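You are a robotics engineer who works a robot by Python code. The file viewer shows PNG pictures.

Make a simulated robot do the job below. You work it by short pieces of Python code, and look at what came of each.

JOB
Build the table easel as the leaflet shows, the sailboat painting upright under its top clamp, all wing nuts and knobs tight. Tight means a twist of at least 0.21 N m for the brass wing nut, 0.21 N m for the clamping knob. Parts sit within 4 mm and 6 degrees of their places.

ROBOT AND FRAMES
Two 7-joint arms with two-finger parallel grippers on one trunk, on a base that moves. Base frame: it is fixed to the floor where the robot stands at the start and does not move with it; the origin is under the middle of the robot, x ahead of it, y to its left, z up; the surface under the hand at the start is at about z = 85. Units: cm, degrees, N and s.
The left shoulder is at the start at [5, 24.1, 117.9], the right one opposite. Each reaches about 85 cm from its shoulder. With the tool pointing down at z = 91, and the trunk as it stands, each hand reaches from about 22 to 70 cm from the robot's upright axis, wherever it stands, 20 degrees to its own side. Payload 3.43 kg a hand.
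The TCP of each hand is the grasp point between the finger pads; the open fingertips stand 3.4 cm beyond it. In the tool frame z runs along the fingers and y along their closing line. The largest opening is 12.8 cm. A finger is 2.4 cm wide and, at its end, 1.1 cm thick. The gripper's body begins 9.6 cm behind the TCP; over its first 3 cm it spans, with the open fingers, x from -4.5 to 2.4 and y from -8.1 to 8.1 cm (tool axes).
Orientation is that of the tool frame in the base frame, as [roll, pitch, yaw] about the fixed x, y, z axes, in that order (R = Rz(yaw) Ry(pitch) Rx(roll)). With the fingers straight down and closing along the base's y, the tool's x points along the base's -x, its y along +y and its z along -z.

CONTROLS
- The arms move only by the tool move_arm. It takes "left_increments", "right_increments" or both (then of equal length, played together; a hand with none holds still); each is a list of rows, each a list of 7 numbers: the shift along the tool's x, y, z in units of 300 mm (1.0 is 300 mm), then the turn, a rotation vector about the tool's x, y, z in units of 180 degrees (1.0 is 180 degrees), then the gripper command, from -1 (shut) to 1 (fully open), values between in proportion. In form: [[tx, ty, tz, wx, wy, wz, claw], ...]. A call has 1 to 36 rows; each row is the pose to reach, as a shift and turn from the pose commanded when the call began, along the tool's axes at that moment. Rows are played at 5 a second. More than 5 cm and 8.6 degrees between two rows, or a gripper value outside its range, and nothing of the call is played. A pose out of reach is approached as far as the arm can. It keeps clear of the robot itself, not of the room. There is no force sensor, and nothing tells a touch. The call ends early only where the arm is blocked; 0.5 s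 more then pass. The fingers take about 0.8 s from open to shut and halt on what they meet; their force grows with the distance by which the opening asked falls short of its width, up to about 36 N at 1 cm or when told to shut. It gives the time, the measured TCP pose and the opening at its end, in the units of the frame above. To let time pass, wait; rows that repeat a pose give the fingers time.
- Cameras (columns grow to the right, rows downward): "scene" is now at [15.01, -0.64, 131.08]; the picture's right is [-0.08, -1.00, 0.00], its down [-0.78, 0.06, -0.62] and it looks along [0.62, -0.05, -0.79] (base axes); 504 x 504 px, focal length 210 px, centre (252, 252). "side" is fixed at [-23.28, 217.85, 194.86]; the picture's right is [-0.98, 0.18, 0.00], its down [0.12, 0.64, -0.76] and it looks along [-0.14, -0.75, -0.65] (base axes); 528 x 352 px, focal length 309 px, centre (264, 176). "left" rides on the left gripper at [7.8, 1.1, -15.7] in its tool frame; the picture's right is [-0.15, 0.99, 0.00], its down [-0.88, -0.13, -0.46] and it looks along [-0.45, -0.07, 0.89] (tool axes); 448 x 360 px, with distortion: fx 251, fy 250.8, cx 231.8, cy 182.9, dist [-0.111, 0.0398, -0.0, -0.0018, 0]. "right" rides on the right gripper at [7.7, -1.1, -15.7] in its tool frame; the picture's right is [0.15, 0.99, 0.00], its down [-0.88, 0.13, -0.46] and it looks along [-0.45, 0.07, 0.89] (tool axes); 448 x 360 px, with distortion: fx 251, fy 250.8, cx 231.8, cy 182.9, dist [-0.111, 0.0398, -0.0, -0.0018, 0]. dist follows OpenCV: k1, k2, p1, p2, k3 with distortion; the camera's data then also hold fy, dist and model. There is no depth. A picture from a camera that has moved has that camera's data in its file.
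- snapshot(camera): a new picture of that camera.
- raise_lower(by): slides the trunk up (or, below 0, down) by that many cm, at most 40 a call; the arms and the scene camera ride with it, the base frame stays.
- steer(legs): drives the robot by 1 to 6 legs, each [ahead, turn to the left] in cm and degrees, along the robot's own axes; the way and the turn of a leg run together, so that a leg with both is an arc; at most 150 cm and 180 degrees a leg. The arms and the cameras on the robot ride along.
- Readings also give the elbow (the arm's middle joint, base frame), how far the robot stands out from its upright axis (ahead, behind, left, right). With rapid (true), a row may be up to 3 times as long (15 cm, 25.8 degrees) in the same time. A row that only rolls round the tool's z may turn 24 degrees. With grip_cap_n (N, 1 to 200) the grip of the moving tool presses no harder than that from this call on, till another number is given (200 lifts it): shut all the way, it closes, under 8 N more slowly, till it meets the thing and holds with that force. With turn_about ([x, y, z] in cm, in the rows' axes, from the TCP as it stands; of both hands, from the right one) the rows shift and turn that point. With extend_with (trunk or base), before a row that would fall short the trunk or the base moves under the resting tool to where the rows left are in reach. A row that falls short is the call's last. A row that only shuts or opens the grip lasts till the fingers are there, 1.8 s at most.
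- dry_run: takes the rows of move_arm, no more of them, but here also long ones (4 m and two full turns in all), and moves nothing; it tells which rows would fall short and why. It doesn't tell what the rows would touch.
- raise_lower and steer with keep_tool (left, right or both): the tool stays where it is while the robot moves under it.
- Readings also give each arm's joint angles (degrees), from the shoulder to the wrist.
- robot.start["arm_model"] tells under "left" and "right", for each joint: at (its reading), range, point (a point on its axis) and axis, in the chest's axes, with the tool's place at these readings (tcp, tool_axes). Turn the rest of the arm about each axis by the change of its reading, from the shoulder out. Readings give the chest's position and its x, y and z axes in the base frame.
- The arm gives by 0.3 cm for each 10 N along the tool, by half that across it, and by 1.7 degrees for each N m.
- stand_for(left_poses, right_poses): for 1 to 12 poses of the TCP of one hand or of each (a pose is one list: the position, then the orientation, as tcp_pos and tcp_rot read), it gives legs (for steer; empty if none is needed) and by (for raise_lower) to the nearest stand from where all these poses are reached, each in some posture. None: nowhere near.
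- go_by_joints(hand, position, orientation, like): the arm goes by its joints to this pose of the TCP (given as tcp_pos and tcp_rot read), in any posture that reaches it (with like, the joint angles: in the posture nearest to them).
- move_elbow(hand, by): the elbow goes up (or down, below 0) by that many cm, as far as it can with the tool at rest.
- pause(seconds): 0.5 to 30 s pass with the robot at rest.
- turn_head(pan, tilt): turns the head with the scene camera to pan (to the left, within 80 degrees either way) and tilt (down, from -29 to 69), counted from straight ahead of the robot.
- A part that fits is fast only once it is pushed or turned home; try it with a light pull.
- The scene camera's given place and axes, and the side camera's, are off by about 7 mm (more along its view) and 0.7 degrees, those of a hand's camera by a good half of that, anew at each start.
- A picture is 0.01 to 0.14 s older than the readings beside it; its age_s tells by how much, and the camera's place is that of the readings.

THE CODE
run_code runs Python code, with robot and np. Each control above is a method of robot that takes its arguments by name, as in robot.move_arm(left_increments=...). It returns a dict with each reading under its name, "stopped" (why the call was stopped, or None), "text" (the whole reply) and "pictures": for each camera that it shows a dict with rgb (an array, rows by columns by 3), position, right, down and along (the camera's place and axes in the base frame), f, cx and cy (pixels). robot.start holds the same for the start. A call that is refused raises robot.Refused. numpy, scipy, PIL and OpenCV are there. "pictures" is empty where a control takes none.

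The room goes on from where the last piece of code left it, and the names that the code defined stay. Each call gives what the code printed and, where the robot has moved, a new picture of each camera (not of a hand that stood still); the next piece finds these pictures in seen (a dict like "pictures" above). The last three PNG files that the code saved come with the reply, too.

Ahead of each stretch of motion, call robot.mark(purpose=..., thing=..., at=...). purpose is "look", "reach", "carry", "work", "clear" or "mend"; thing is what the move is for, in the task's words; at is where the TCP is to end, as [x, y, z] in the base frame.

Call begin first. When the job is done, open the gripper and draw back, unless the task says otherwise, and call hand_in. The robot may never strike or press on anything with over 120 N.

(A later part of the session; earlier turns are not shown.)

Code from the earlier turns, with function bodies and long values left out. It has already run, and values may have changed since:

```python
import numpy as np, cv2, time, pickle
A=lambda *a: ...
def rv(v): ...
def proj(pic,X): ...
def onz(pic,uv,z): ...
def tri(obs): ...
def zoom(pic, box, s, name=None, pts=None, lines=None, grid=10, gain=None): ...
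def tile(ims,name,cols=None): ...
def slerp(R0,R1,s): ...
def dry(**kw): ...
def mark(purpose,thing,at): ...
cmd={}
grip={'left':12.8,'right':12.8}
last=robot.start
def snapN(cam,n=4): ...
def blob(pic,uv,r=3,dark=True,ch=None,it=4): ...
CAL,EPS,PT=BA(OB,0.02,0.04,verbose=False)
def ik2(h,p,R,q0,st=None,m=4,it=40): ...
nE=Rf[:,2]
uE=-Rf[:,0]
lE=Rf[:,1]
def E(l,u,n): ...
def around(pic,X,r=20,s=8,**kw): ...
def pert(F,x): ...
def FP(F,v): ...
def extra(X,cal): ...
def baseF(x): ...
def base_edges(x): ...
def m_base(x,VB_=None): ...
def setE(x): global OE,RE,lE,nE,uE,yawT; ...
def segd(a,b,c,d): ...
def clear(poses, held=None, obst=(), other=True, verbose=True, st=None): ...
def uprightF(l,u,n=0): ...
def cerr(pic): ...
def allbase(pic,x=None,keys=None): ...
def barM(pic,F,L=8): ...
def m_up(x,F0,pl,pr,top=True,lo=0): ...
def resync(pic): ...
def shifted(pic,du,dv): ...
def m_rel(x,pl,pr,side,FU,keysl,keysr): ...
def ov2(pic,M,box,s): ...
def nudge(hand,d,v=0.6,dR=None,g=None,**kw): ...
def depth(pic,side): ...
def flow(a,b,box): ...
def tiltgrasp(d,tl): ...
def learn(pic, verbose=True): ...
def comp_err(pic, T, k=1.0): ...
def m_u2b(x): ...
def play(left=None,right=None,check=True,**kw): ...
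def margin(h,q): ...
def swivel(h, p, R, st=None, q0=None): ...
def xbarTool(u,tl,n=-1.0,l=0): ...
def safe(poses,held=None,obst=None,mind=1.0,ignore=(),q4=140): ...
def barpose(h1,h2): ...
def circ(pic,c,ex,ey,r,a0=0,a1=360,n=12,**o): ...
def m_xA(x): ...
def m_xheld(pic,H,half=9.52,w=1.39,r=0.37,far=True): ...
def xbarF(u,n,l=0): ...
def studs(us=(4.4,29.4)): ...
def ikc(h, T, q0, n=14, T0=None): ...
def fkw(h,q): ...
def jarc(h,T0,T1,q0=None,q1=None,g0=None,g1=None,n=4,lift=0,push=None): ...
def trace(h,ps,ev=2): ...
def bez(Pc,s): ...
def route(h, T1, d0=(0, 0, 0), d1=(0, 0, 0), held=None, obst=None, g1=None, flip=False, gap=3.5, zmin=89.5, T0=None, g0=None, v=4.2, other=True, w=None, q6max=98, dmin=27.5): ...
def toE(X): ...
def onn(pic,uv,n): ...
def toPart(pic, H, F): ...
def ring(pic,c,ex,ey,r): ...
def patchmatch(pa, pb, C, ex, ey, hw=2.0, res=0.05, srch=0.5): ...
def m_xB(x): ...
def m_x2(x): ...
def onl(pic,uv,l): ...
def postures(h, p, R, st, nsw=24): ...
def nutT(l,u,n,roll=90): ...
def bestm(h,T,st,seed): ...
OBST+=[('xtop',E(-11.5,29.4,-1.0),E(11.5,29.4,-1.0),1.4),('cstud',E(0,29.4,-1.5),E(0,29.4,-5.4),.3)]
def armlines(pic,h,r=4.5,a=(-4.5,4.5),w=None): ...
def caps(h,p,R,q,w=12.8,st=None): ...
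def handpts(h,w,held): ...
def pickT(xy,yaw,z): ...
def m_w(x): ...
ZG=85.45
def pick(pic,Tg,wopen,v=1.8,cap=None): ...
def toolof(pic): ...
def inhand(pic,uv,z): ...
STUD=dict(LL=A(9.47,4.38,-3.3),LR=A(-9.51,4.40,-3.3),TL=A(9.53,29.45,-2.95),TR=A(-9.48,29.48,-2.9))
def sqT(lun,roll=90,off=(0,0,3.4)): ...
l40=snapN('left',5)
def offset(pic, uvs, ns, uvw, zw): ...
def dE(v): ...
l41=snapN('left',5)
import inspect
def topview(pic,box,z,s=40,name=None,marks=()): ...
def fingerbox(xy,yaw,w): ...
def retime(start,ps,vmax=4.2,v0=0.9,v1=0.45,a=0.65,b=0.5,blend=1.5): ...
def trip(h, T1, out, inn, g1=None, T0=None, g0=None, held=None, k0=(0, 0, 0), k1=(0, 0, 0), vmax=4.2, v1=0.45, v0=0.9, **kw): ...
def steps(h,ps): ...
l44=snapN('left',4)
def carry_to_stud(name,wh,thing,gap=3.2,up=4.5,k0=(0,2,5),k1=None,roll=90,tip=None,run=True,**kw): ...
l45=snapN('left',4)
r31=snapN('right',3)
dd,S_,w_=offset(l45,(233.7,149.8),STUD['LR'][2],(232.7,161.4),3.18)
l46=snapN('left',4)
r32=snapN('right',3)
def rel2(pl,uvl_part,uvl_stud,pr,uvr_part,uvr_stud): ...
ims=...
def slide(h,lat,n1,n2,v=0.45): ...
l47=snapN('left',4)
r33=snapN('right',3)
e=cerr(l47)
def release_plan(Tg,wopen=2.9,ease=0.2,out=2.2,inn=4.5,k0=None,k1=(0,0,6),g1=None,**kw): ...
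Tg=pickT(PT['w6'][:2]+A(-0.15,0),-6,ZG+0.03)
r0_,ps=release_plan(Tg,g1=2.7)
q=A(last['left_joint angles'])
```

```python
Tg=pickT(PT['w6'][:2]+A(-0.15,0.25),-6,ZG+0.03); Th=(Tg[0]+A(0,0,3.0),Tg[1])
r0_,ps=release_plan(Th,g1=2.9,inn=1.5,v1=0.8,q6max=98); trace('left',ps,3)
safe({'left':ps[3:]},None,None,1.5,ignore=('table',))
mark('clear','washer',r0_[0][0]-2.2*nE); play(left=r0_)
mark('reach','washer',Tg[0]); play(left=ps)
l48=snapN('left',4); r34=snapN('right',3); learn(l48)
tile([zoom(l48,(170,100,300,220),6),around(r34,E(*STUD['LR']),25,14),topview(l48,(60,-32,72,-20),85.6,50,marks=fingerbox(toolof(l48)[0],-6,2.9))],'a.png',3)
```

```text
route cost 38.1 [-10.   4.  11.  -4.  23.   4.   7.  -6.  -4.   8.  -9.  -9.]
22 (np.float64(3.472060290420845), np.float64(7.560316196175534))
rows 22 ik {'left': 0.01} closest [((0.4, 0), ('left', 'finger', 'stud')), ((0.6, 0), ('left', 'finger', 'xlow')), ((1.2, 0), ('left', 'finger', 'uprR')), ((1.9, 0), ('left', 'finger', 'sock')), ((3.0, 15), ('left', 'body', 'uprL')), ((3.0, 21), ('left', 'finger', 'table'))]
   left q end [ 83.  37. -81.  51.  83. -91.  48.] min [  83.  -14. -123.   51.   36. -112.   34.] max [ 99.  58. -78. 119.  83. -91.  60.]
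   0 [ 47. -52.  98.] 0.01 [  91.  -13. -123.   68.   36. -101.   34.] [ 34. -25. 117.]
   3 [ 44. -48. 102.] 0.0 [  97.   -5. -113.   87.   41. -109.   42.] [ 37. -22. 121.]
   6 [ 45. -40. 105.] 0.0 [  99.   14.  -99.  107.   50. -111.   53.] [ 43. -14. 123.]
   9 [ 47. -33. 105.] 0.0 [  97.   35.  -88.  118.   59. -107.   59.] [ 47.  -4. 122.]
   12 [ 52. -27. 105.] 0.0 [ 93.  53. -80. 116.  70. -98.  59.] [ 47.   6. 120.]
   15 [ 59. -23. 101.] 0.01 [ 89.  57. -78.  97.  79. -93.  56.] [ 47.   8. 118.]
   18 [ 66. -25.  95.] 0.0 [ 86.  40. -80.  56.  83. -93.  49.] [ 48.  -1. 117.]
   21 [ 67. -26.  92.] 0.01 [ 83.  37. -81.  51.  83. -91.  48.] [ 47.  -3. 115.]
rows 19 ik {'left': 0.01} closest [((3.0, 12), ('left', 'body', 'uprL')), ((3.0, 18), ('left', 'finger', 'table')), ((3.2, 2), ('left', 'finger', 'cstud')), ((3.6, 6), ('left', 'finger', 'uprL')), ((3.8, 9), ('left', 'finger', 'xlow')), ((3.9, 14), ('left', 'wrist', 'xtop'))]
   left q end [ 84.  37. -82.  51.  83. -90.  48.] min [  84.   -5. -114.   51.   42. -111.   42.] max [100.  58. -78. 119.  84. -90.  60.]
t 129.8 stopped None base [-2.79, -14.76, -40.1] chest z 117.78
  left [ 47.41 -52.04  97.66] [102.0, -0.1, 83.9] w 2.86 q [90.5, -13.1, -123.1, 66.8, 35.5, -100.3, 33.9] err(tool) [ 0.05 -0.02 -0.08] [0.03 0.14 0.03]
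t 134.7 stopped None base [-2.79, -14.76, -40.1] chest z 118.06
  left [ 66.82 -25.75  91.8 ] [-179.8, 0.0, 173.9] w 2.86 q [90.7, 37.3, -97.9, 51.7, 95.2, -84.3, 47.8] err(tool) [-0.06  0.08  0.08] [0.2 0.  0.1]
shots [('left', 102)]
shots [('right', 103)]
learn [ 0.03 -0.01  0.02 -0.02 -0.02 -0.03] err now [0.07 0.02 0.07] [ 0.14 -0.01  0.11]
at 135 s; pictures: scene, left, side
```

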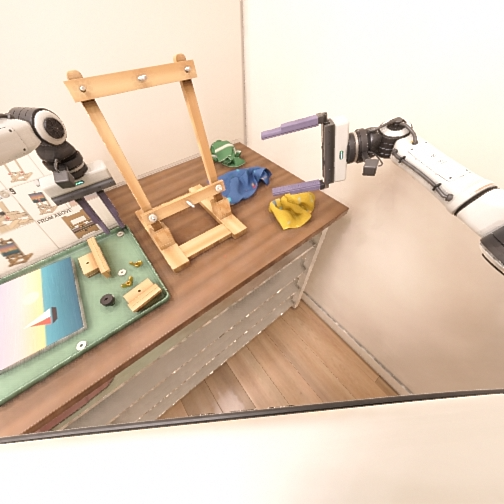

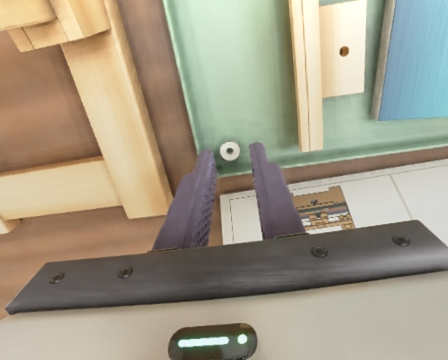

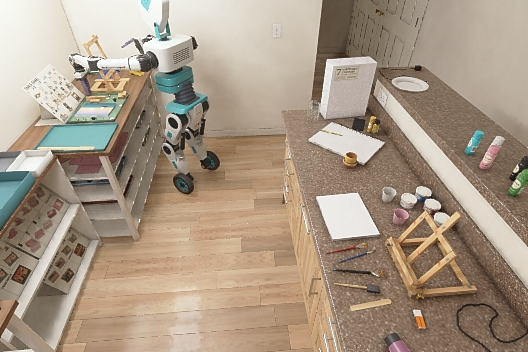

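```python
tile([zoom(l48,(170,100,300,220),5),around(r34,E(*STUD['LR']),25,10),topview(l48,(60,-32,72,-20),85.6,50,marks=fingerbox(toolof(l48)[0],-6,2.9))],'b.png',3)
uv=blob(l48,(229.7,151.3),3); print(uv,onz(l48,uv,85.8),toolof(l48)[0])
```

```text
[229.84 150.5 ] [ 66.91 -26.2   85.8 ] [ 66.86 -25.82  91.97]
at 135 s; pictures: b.png
```

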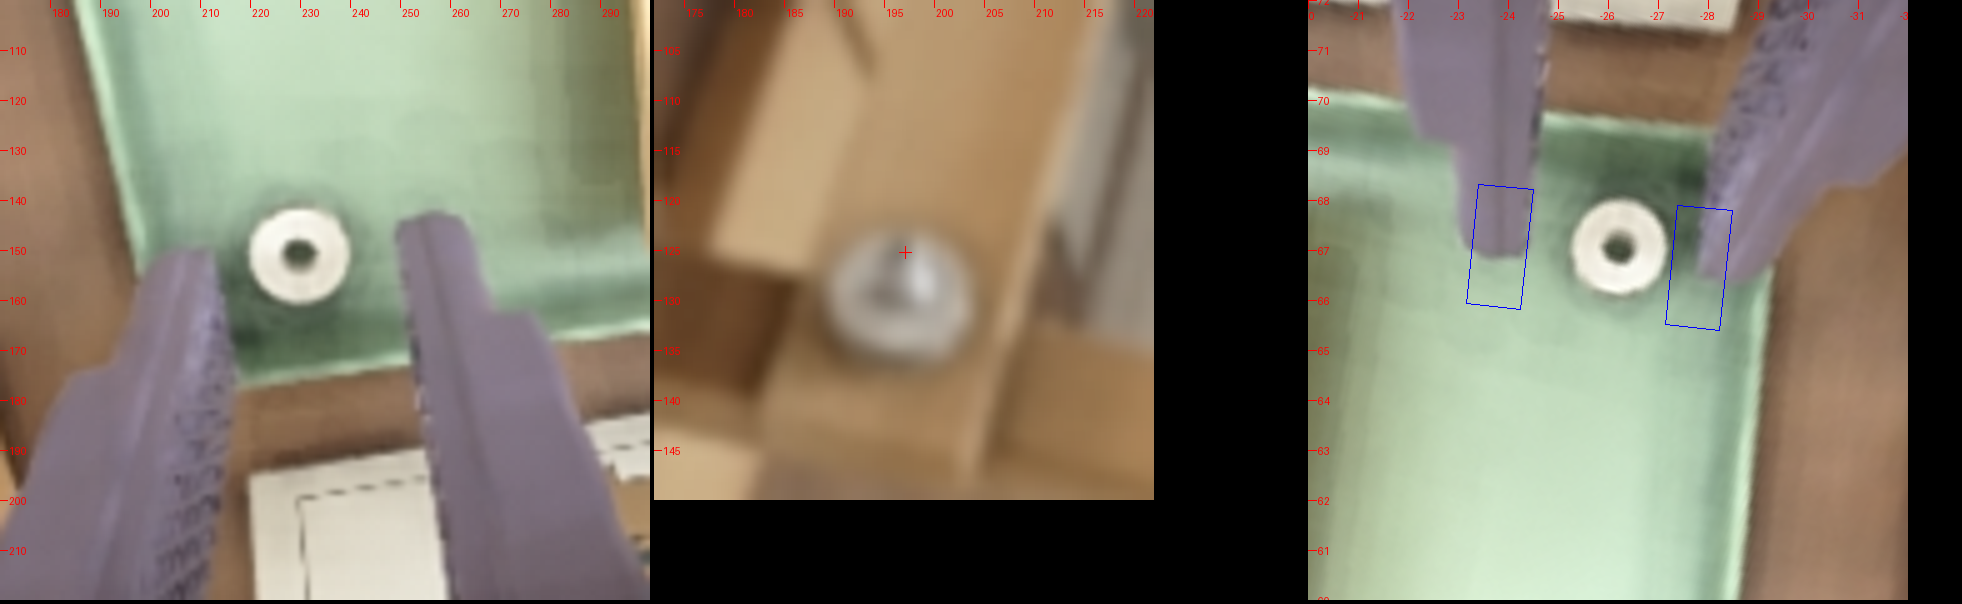

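```python
p,R=cmd['left']; Tg=(A(p[0]-0.03,p[1]-0.15,ZG+3.4+0.0),R); print(p,Tg[0])
ps=retime((p,R,2.9),[(Tg[0]+A(0,0,1.5),R,2.9),(Tg[0],R,2.9)],vmax=1.5)
mark('reach','washer',Tg[0]); play(left=ps+[(Tg[0],R,0)])
l49=snapN('left',4); print(cerr(l49))
zoom(l49,(205,135,260,185),14,'a.png',grid=5)
```

```text
[ 66.79 -25.84  91.9 ] [ 66.76 -25.99  88.85]
t 136.3 stopped None base [-2.79, -14.76, -40.1] chest z 118.07
  left [ 66.75 -25.78  88.82] [180.0, 0.1, 173.9] w 1.57 q [87.3, 36.5, -97.6, 50.3, 94.2, -81.5, 47.4] err(tool) [0.03 0.21 0.03] [-0.02 -0.07  0.07]
shots [('left', 104)]
(array([ 0.15,  0.19, -0.04]), array([ 0.09, -0.1 ,  0.2 ]))
at 136 s; pictures: scene, left, side, a.png
```

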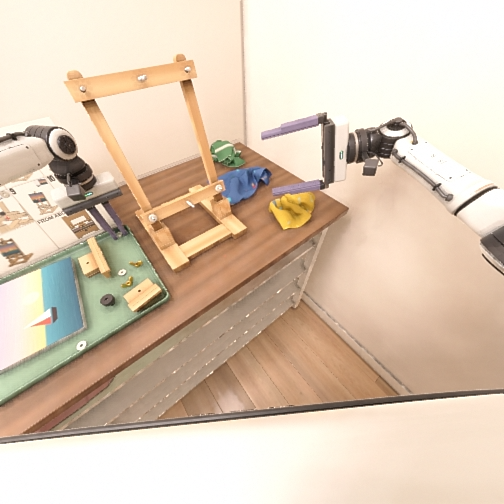

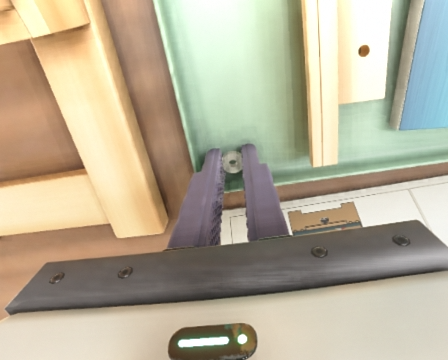

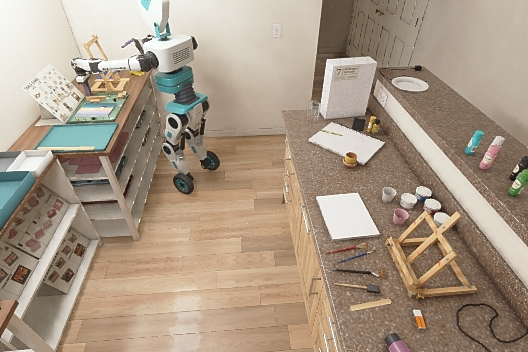

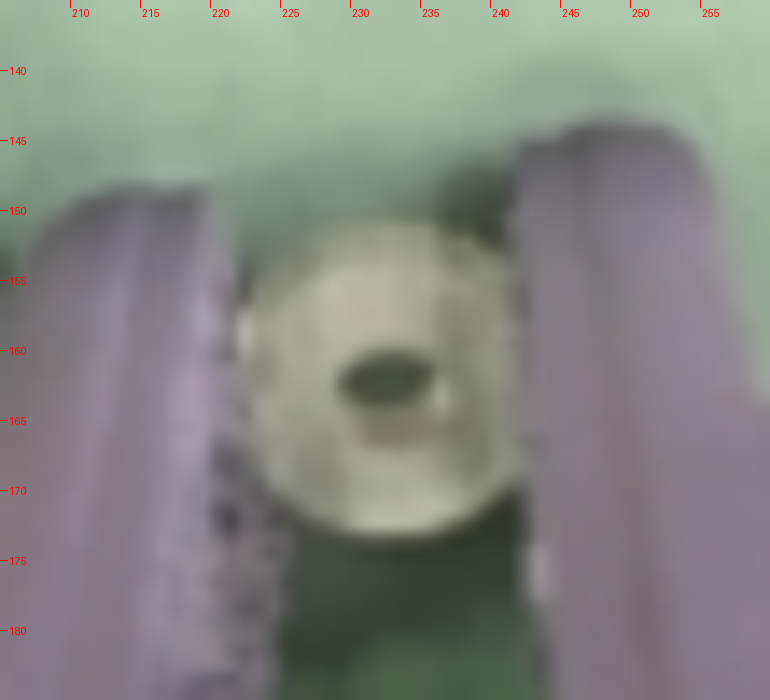

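```python
wh=inhand(l49,(232.6,162.0),3.18); print(wh); wh[2]=3.4
ps=carry_to_stud('TL',wh,'washer',run=False,roll=0,up=3,k0=(-3,3,6),k1=-5*nE+2*lE-1*uE,q6max=104); trace('left',ps); print(dry(left=ps))
```

```text
[-0.07 -0.06  3.18]
route cost 2.9 [ 1.  6. -1.  1.  2. -0.  4.  0.  0.  3.  1.  1.]
17 (np.float64(3.763012546353751), np.float64(6.849341267826382))
rows 17 ik {'left': 0.02} closest [((0.8, 0), ('left', 'finger', 'table')), ((2.4, 16), ('left', 'finger', 'stud')), ((3.4, 3), ('left', 'body', 'uprL')), ((3.4, 5), ('left', 'body', 'xtop')), ((3.6, 16), ('left', 'finger', 'xtop')), ((3.7, 3), ('left', 'wrist', 'xtop'))]
   left q end [ 126.   26. -108.  118.   49. -112.  112.] min [  88.   26. -108.   50.   49. -113.   47.] max [127.  60. -96. 127.  95. -83. 113.]
   0 [ 67. -26.  90.] 0.02 [ 88.  36. -97.  50.  94. -83.  47.] [ 47.  -3. 117.]
   2 [ 66. -25.  93.] 0.0 [ 92.  40. -97.  57.  94. -85.  51.] [ 48.  -1. 119.]
   4 [ 62. -23.  99.] 0.01 [100.  54. -97.  86.  88. -84.  65.] [ 47.   7. 121.]
   6 [ 59. -23. 105.] 0.0 [107.  60. -96. 106.  78. -85.  79.] [ 46.  10. 123.]
   8 [ 56. -25. 110.] 0.0 [112.  58. -96. 119.  68. -91.  92.] [ 46.   9. 125.]
   10 [ 53. -27. 114.] 0.0 [ 116.   50.  -96.  126.   61. -101.  102.] [ 46.   5. 127.]
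   12 [ 50. -29. 119.] 0.0 [ 120.   38.  -98.  126.   54. -111.  109.] [ 45.  -0. 131.]
   14 [ 50. -32. 122.] 0.0 [ 127.   27. -107.  122.   51. -113.  113.] [ 42.  -5. 135.]
   16 [ 51. -33. 123.] 0.01 [ 126.   26. -108.  118.   49. -112.  112.] [ 42.  -5. 135.]
every row is in reach
at 136 s; pictures: scene, side
```

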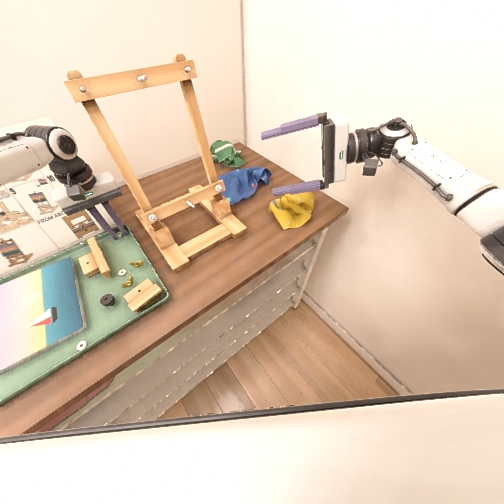

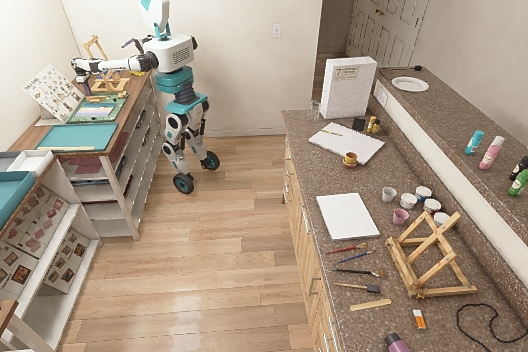

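```python
mark('carry','washer',ps[-1][0]); play(left=ps)
l50=snapN('left',4); r35=snapN('right',3); s13=snapN('scene',3); learn(l50)
X=E(*STUD['TL'])
tile([zoom(l50,(205,130,260,180),12,grid=5,pts=[proj(l50,X)]),around(r35,X,30,10),around(s13,X,25,12)],'a.png',3)
```

```text
t 140.2 stopped None base [-2.79, -14.76, -40.1] chest z 117.93
  left [ 50.55 -33.18 122.69] [179.9, 77.9, 173.8] w 1.56 q [137.1, 21.5, -119.1, 118.6, 57.5, -103.4, 118.9] err(tool) [ 0.15  0.06 -0.06] [-0.1  0.1 -0. ]
shots [('left', 105)]
shots [('right', 106)]
shots [('scene', 107)]
learn [ 0.01  0.01 -0.02  0.01  0.02 -0.  ] err now [ 0.02  0.04 -0.07] [-0.02  0.1   0.09]
at 140 s; pictures: scene, left, side, a.png
```

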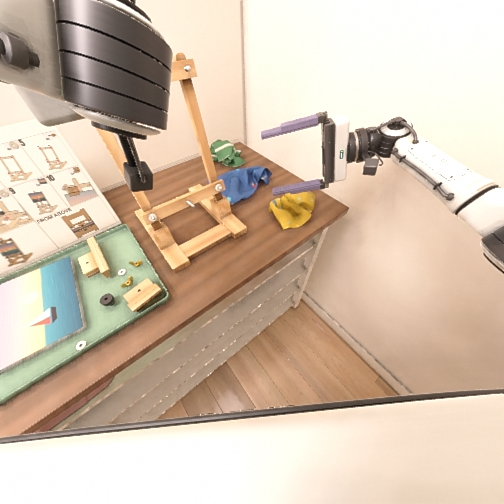

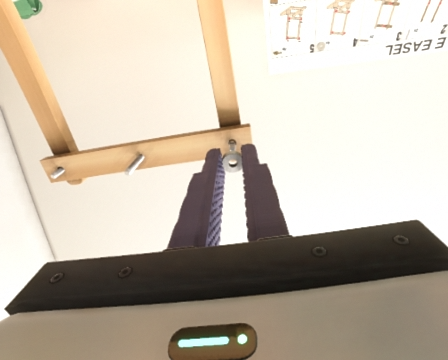

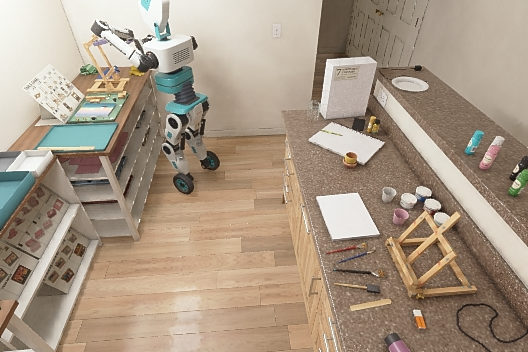

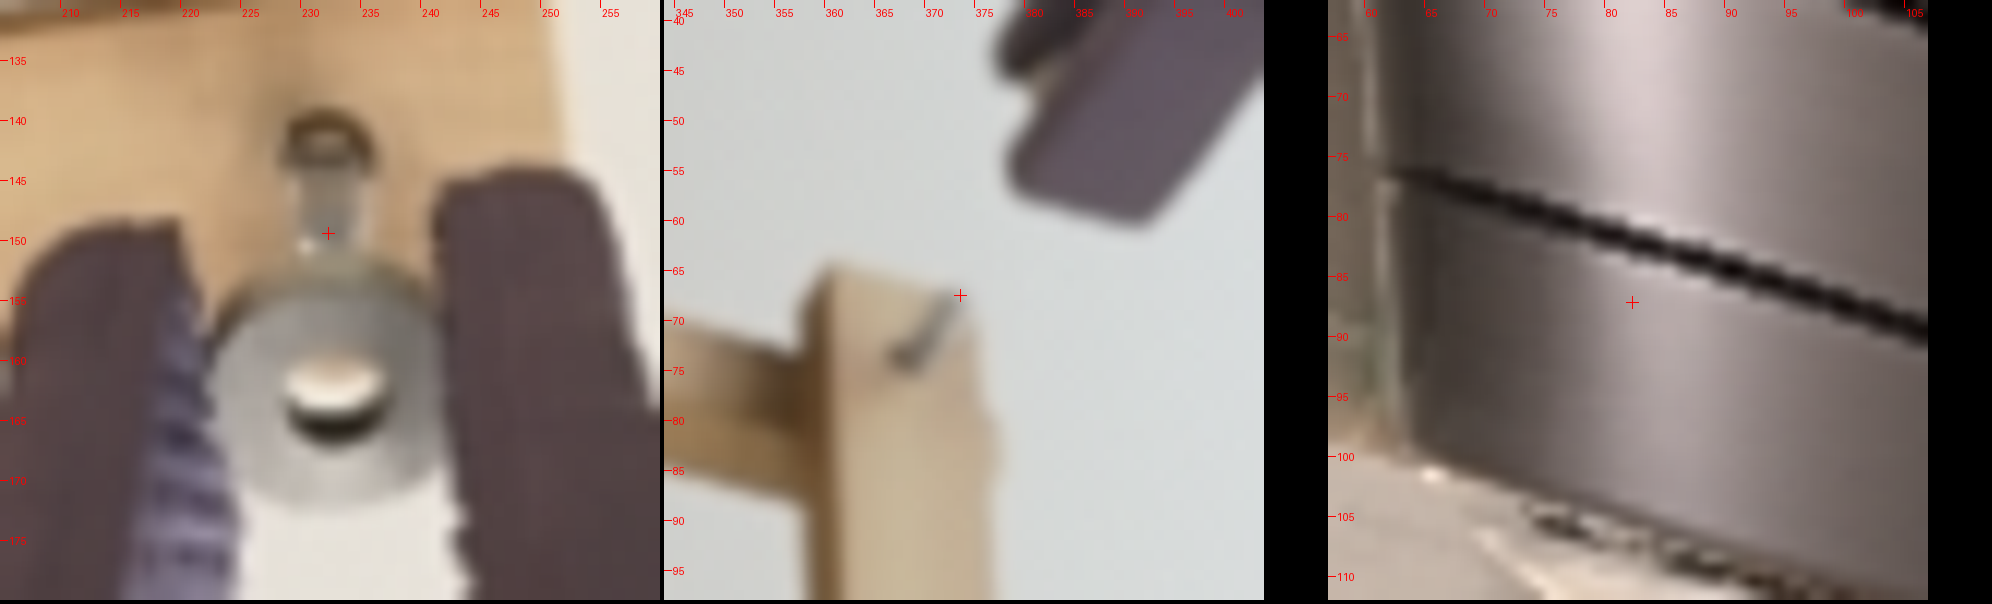

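```python
dd,S_,w_=offset(l50,(232.4,149.0),STUD['TL'][2],(232.9,161.9),3.18); print(dd,S_,w_)
mark('carry','washer',cmd['left'][0]+dE(dd))
nudge('left',dE(dd-A(0,0,0.5)),v=1.0)
l51=snapN('left',4); r36=snapN('right',3); print(cerr(l51))
ex_=proj(l51,FP(toolof(l51),w_+A(0,0,0.5))); print(ex_,proj(l51,E(*S_)))
tile([zoom(l51,(215,143,250,178),20,grid=5,pts=[ex_]),around(r36,E(*STUD['TL']),25,14)],'a.png',2)
```

```text
[-0.07  0.05  3.38] [ 9.54 29.4  -2.95] [-0.06 -0.04  3.18]
t 141.4 stopped None base [-2.8, -14.76, -40.1] chest z 117.93
  left [ 53.43 -33.5  122.07] [179.7, 77.8, 173.6] w 1.56 q [135.4, 23.6, -121.4, 116.0, 53.6, -100.1, 116.7] err(tool) [0.19 0.11 0.01] [-0.1   0.18  0.03]
shots [('left', 108)]
shots [('right', 109)]
(array([-0.08,  0.2 , -0.06]), array([-0.11,  0.21,  0.1 ]))
[232.93 159.64] [231.2  159.56]
at 141 s; pictures: scene, left, side, a.png
```

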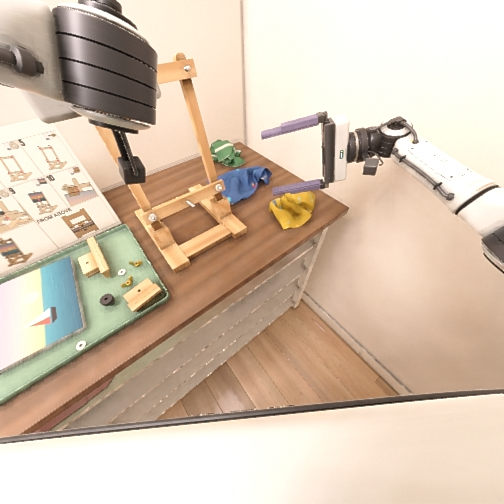

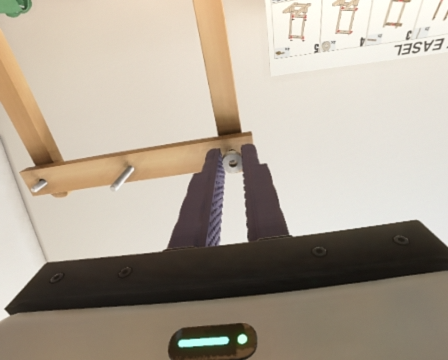

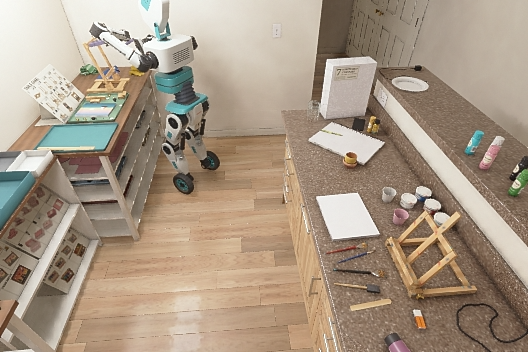

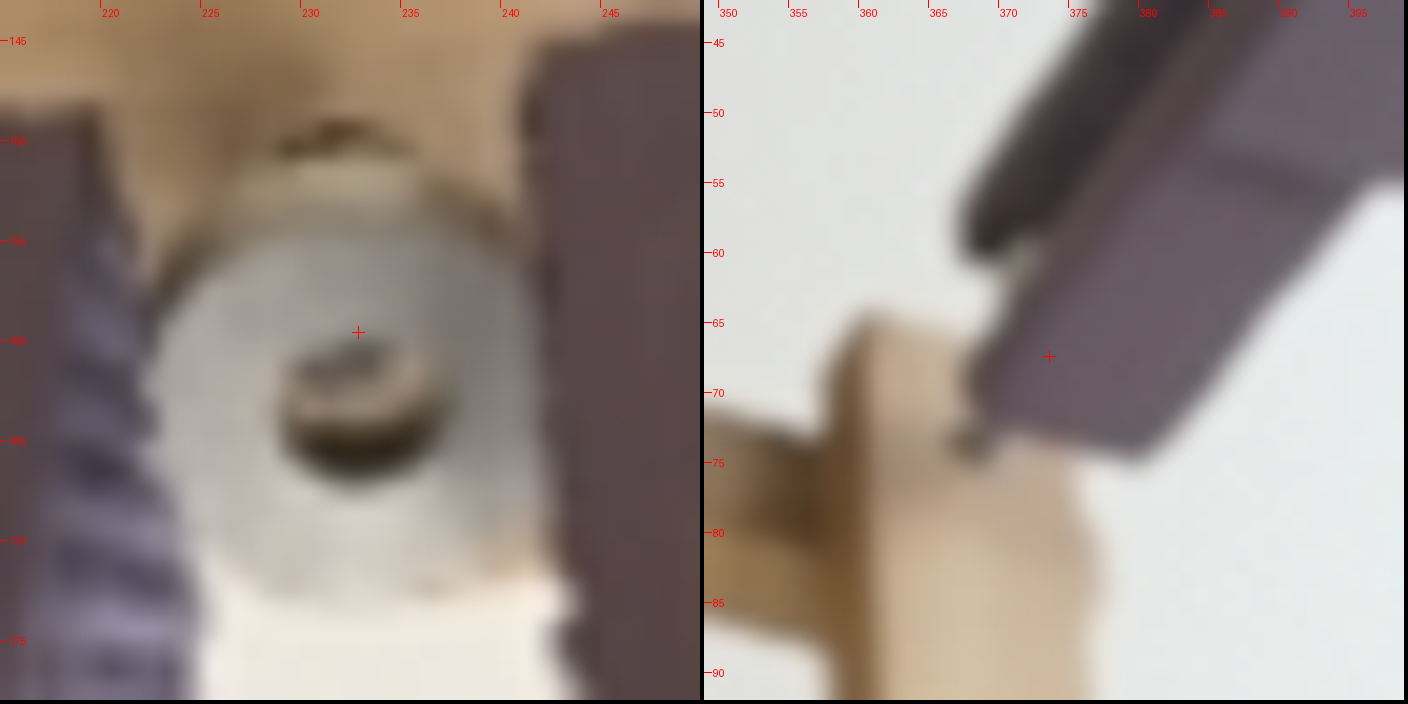

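```python
ps=slide('left',(-0.11,0.03),0.15,1.7)
mark('carry','washer',ps[-1][0]); play(left=ps)
l52=snapN('left',4); r37=snapN('right',3); e=cerr(l52); print(e,RE.T@e[0])
tile([zoom(l52,(215,143,250,178),20,grid=5),around(r37,E(*STUD['TL']),25,14)],'a.png',2)
```

```text
t 143.0 stopped None base [-2.8, -14.76, -40.1] chest z 117.88
  left [ 54.77 -33.85 122.05] [-179.6, 78.3, 174.0] w 1.56 q [134.4, 24.4, -122.4, 114.4, 51.3, -98.4, 115.7] err(tool) [-0.05  0.02 -0.34] [ 0.2  -0.32 -0.05]
shots [('left', 110)]
shots [('right', 111)]
(array([-0.3 ,  0.04,  0.21]), array([ 0.24, -0.33,  0.04])) [-0.34  0.01  0.14]
at 143 s; pictures: scene, left, side, a.png
```

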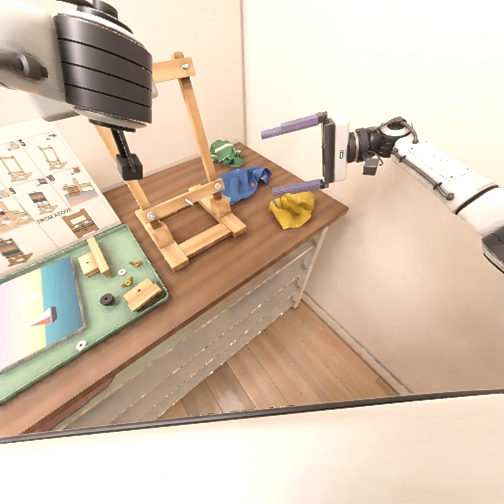

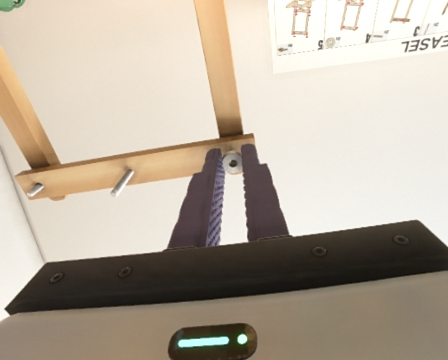

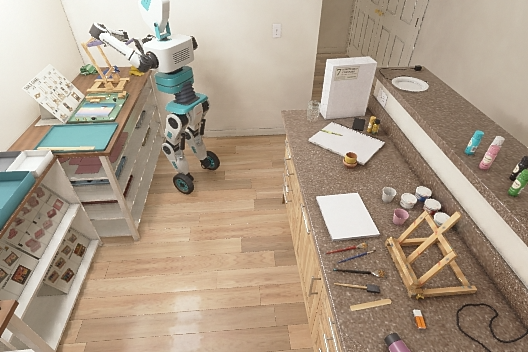

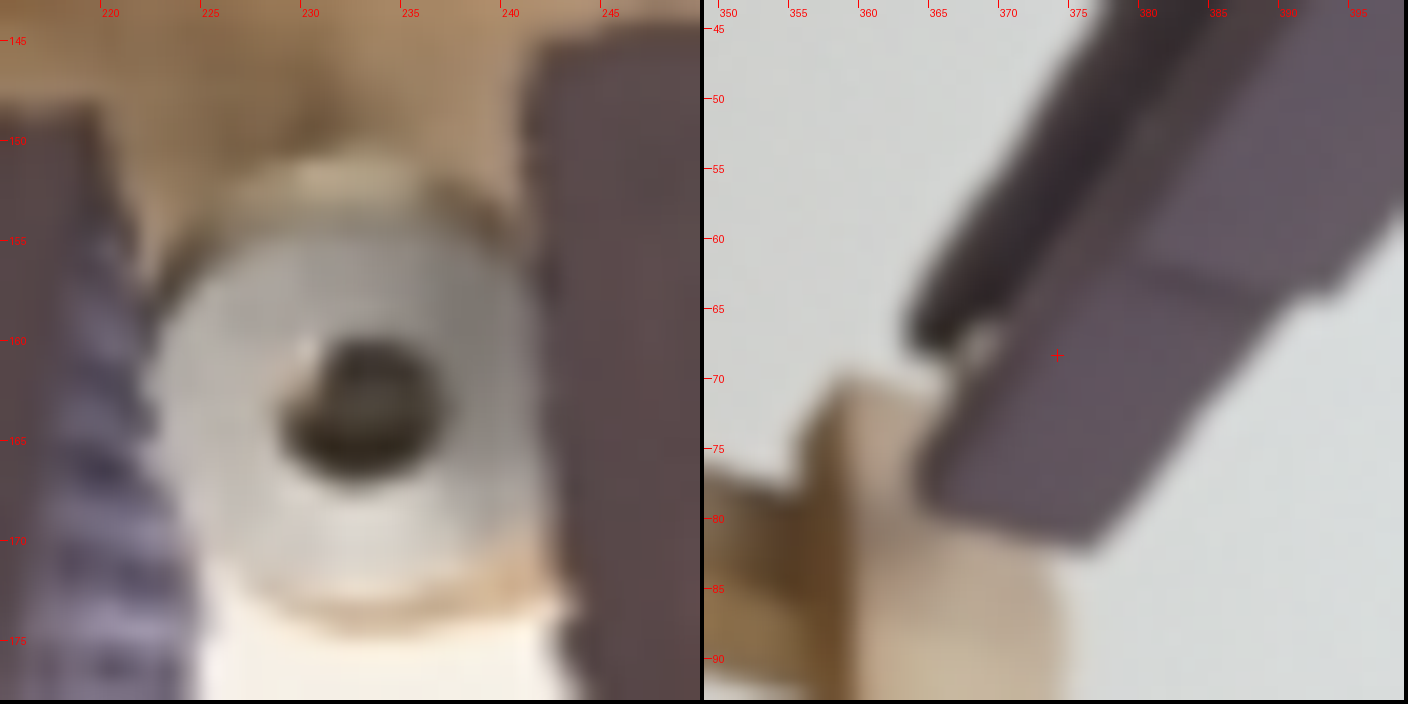

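```python
s14=snapN('scene',3)
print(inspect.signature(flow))
tile([zoom(r36,(100,0,420,260),3,grid=20),zoom(r37,(100,0,420,260),3,grid=20)],'a.png',2)
def shift(pa,pb,uv,r=8):
    a=cv2.cvtColor(pa['rgb'],cv2.COLOR_RGB2GRAY); b=cv2.cvtColor(pb['rgb'],cv2.COLOR_RGB2GRAY)
    p1,st,er=cv2.calcOpticalFlowPyrLK(a,b,np.float32([uv]).reshape(-1,1,2),None,winSize=(2*r+1,2*r+1),maxLevel=2)
    return (p1.reshape(2)-A(uv)).round(2)
for nm,X in (('sockL',E(9.5,-1,-2)),('sockR',E(-9.5,-1,-2)),('LL',E(*STUD['LL'])),('LR',E(*STUD['LR'])),('TR',E(*STUD['TR'])),('cT',E(0,29.4,-5)),('bFL',PT['bFLo']),('bFR',PT['bFRo']),('k2',PT['k2'])):
    print(nm,shift(r36,r37,proj(r36,X)) if proj(r36,X).min()>5 else None,shift(s13,s14,proj(s13,X)), 'pred',(proj(r37,X)-proj(r36,X)).round(1),(proj(s14,X)-proj(s13,X)).round(1))
# the washer's tilt, from the hole's two rims
def wmodel(pic,x):
    T=toolof(pic); Rw=T[1]@rv([0,x[3],0]); c=FP(T,x[:3]); L=[]
    for z,r_ in ((-.225,.9),(.225,.9),(-.225,.33),(.225,.33)):
        a=np.linspace(0,2*np.pi,40); L.append(proj(pic,c+z*Rw[:,2]+r_*(np.cos(a)[:,None]*Rw[:,0]+np.sin(a)[:,None]*Rw[:,1])))
    return L
tile([zoom(l50,(220,148,246,176),17,grid=5,lines=wmodel(l50,A(-0.07,-0.04,3.18,t))) for t in (0,8,14)]+[zoom(l45,(220,148,246,176),17,grid=5,lines=wmodel(l45,A(-0.02,-0.05,3.18,0)))],'b.png',4)
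```

```text
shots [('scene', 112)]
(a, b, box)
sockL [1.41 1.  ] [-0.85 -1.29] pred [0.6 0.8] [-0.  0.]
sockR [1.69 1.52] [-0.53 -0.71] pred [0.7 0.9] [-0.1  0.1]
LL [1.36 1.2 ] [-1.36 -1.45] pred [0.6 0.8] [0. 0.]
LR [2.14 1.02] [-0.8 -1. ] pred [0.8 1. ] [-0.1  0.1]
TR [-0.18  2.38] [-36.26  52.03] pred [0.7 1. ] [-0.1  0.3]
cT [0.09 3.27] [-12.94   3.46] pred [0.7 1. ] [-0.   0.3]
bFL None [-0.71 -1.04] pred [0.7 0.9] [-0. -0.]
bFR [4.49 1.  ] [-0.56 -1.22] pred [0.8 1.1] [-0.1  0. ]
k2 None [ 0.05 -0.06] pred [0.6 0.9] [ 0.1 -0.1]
at 143 s; pictures: a.png, b.png
```

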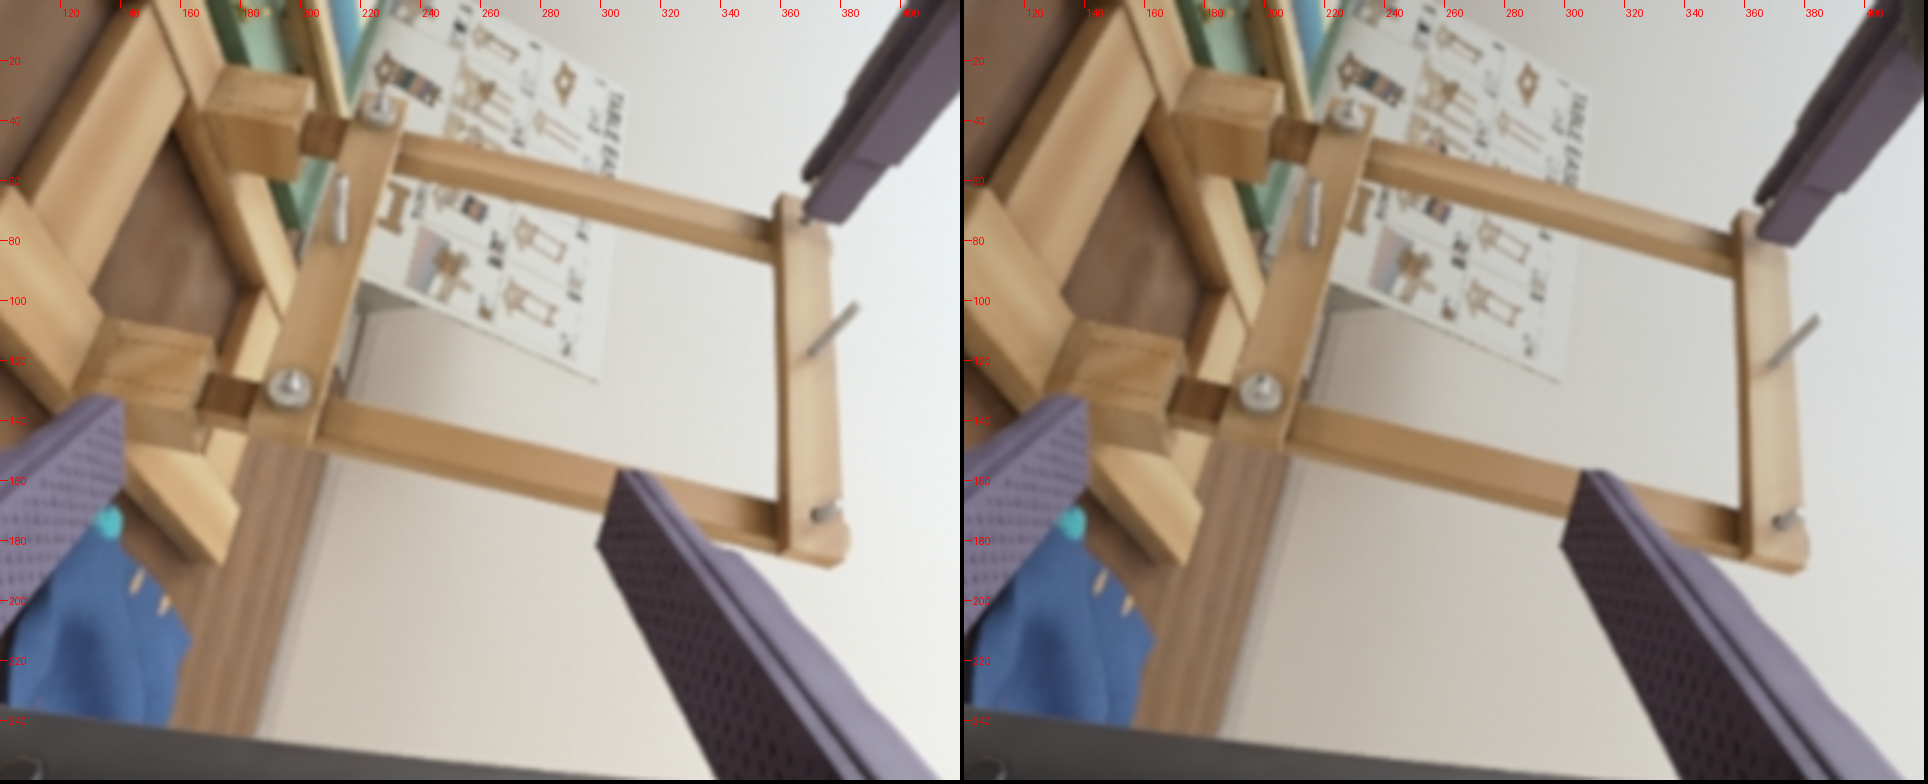

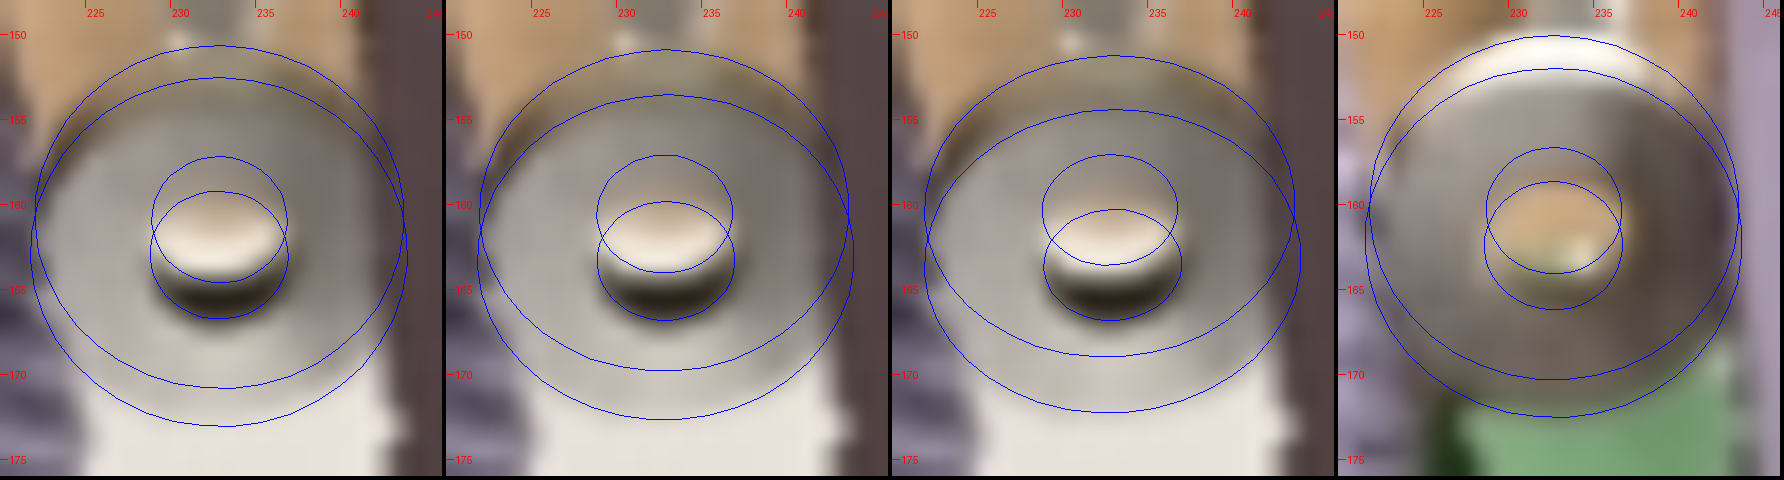

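```python
p,R=cmd['left']; c=FP((p,R),w_); R2=R@rv([0,-9,0]); ps=[]
for s,a in ((0.35,0.1),(0.7,0.3),(0.95,0.6),(1,0.85),(1,1)):
    Rk=slerp(R,R2,a); ck=c-s*1.15*nE-s*0.06*uE; ps.append((ck-Rk@w_,Rk,0))
mark('mend','washer',ps[-1][0]); play(left=ps)
l53=snapN('left',4); r38=snapN('right',3); s15=snapN('scene',3); e=cerr(l53); print(e,RE.T@e[0])
for nm,X in (('sockL',E(9.5,-1,-2)),('LR',E(*STUD['LR'])),('TR',E(*STUD['TR'])),('cT',E(0,29.4,-5)),('bFL',PT['bFLo']),('bFR',PT['bFRo']),('k2',PT['k2'])):
    print(nm,shift(r36,r38,proj(r36,X)) if proj(r36,X).min()>5 else None,shift(s13,s15,proj(s13,X)), 'pred',(proj(r38,X)-proj(r36,X)).round(1),(proj(s15,X)-proj(s13,X)).round(1))
tile([zoom(l53,(215,143,250,178),20,grid=5),around(r38,E(*STUD['TL']),25,14)],'a.png',2)
```

```text
t 144.3 stopped None base [-2.79, -14.76, -40.1] chest z 118.11
  left [ 53.95 -33.74 121.43] [-178.3, 87.1, 175.2] w 1.56 q [133.4, 20.4, -127.3, 118.1, 44.1, -103.7, 123.6] err(tool) [0.18 0.04 0.05] [ 0.3  -0.12 -0.08]
shots [('left', 113)]
shots [('right', 114)]
shots [('scene', 115)]
(array([ 0.08,  0.06, -0.06]), array([ 0.31, -0.11, -0.01])) [ 0.08  0.07 -0.04]
sockL [0.49 0.54] [-1.04  0.11] pred [0.4 1.7] [0.  0.1]
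LR [ 0.53 -2.03] [-0.72  0.67] pred [0.5 2.1] [0.  0.1]
TR [ 0.82 -1.3 ] [43.36 77.58] pred [0.5 2.3] [0.1 0.2]
cT [ 0.89 -1.24] [16.96 74.8 ] pred [0.5 2.2] [0.1 0.2]
bFL None [-1.49  0.18] pred [0.6 1.9] [0.  0.1]
bFR [ 2.25 -2.84] [-1.09  0.43] pred [0.4 2.2] [0.  0.1]
k2 None [0.02 0.1 ] pred [0.6 1.9] [0.1 0.1]
at 144 s; pictures: scene, left, side, a.png
```

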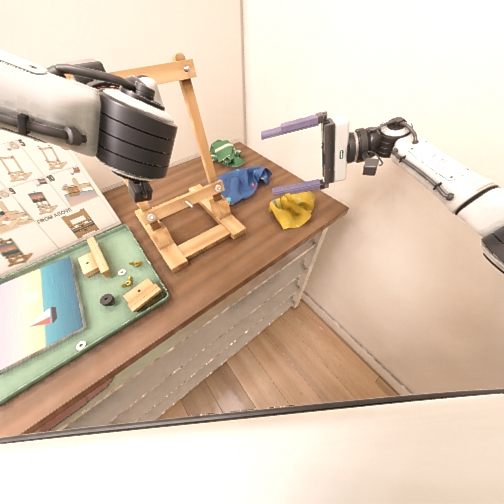

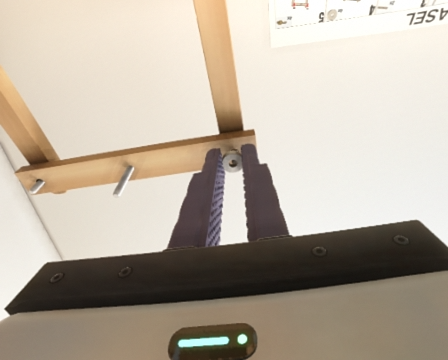

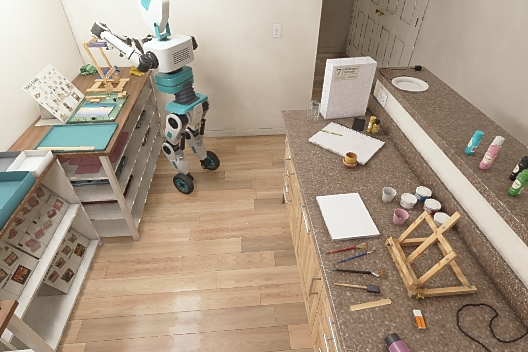

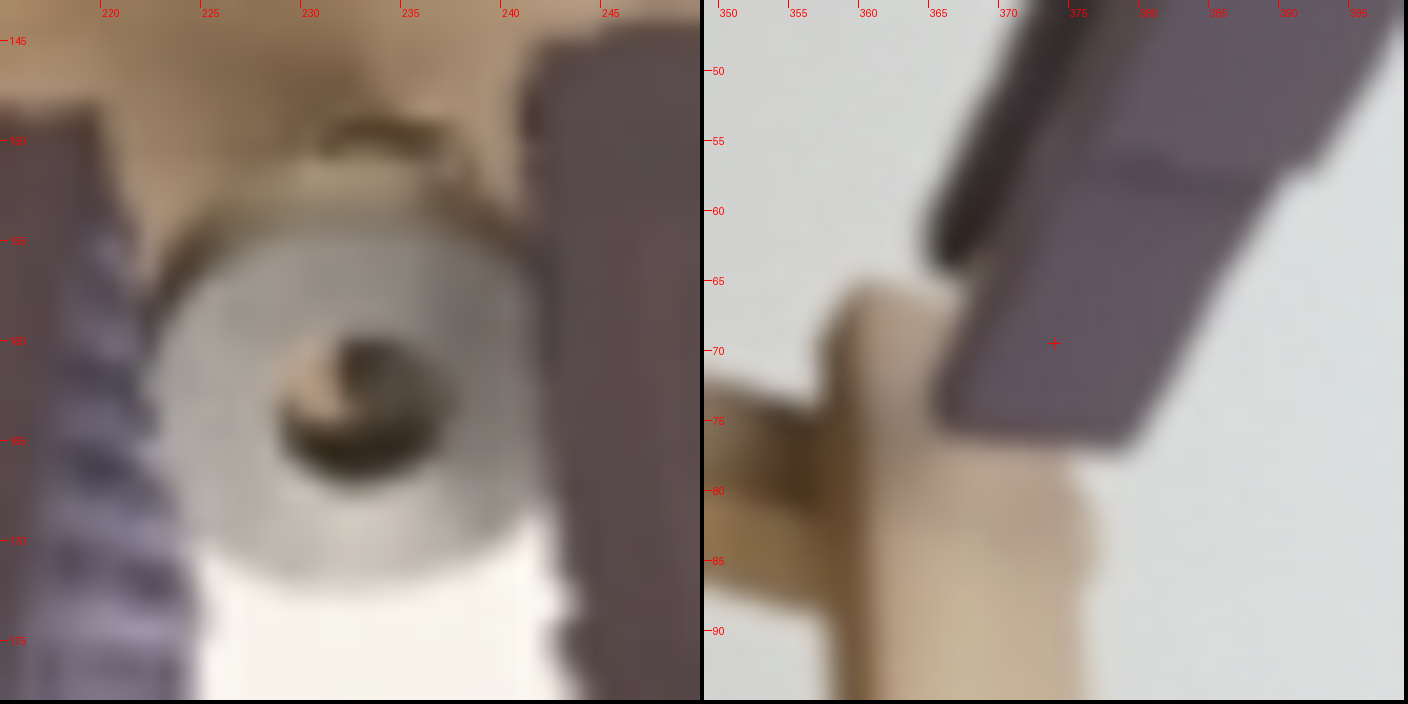

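```python
ps=slide('left',(0.2,0.0),0.0,0.55,v=0.28)
mark('mend','washer',ps[-1][0]); play(left=ps)
l54=snapN('left',4); r39=snapN('right',3); e=cerr(l54); print(e,RE.T@e[0])
print(shift(r38,r39,(361,66)),shift(r38,r39,(375,170)),shift(r38,r39,(300,60)))
tile([zoom(l54,(215,143,250,178),20,grid=5),around(r39,E(*STUD['TL']),25,14)],'a.png',2)
```

```text
t 145.3 stopped None base [-2.8, -14.76, -40.1] chest z 118.11
  left [ 54.22 -33.51 121.43] [-176.9, 87.2, 176.7] w 1.56 q [133.3, 20.9, -127.6, 118.0, 43.5, -103.4, 123.4] err(tool) [ 0.09  0.1  -0.25] [ 0.2  -0.22 -0.15]
shots [('left', 116)]
shots [('right', 117)]
(array([-0.15,  0.09,  0.09]), array([ 0.24, -0.24, -0.07])) [-0.17  0.07  0.05]
[-0.83  1.27] [-0.77  0.62] [-0.34  1.36]
at 145 s; pictures: scene, left, side, a.png
```

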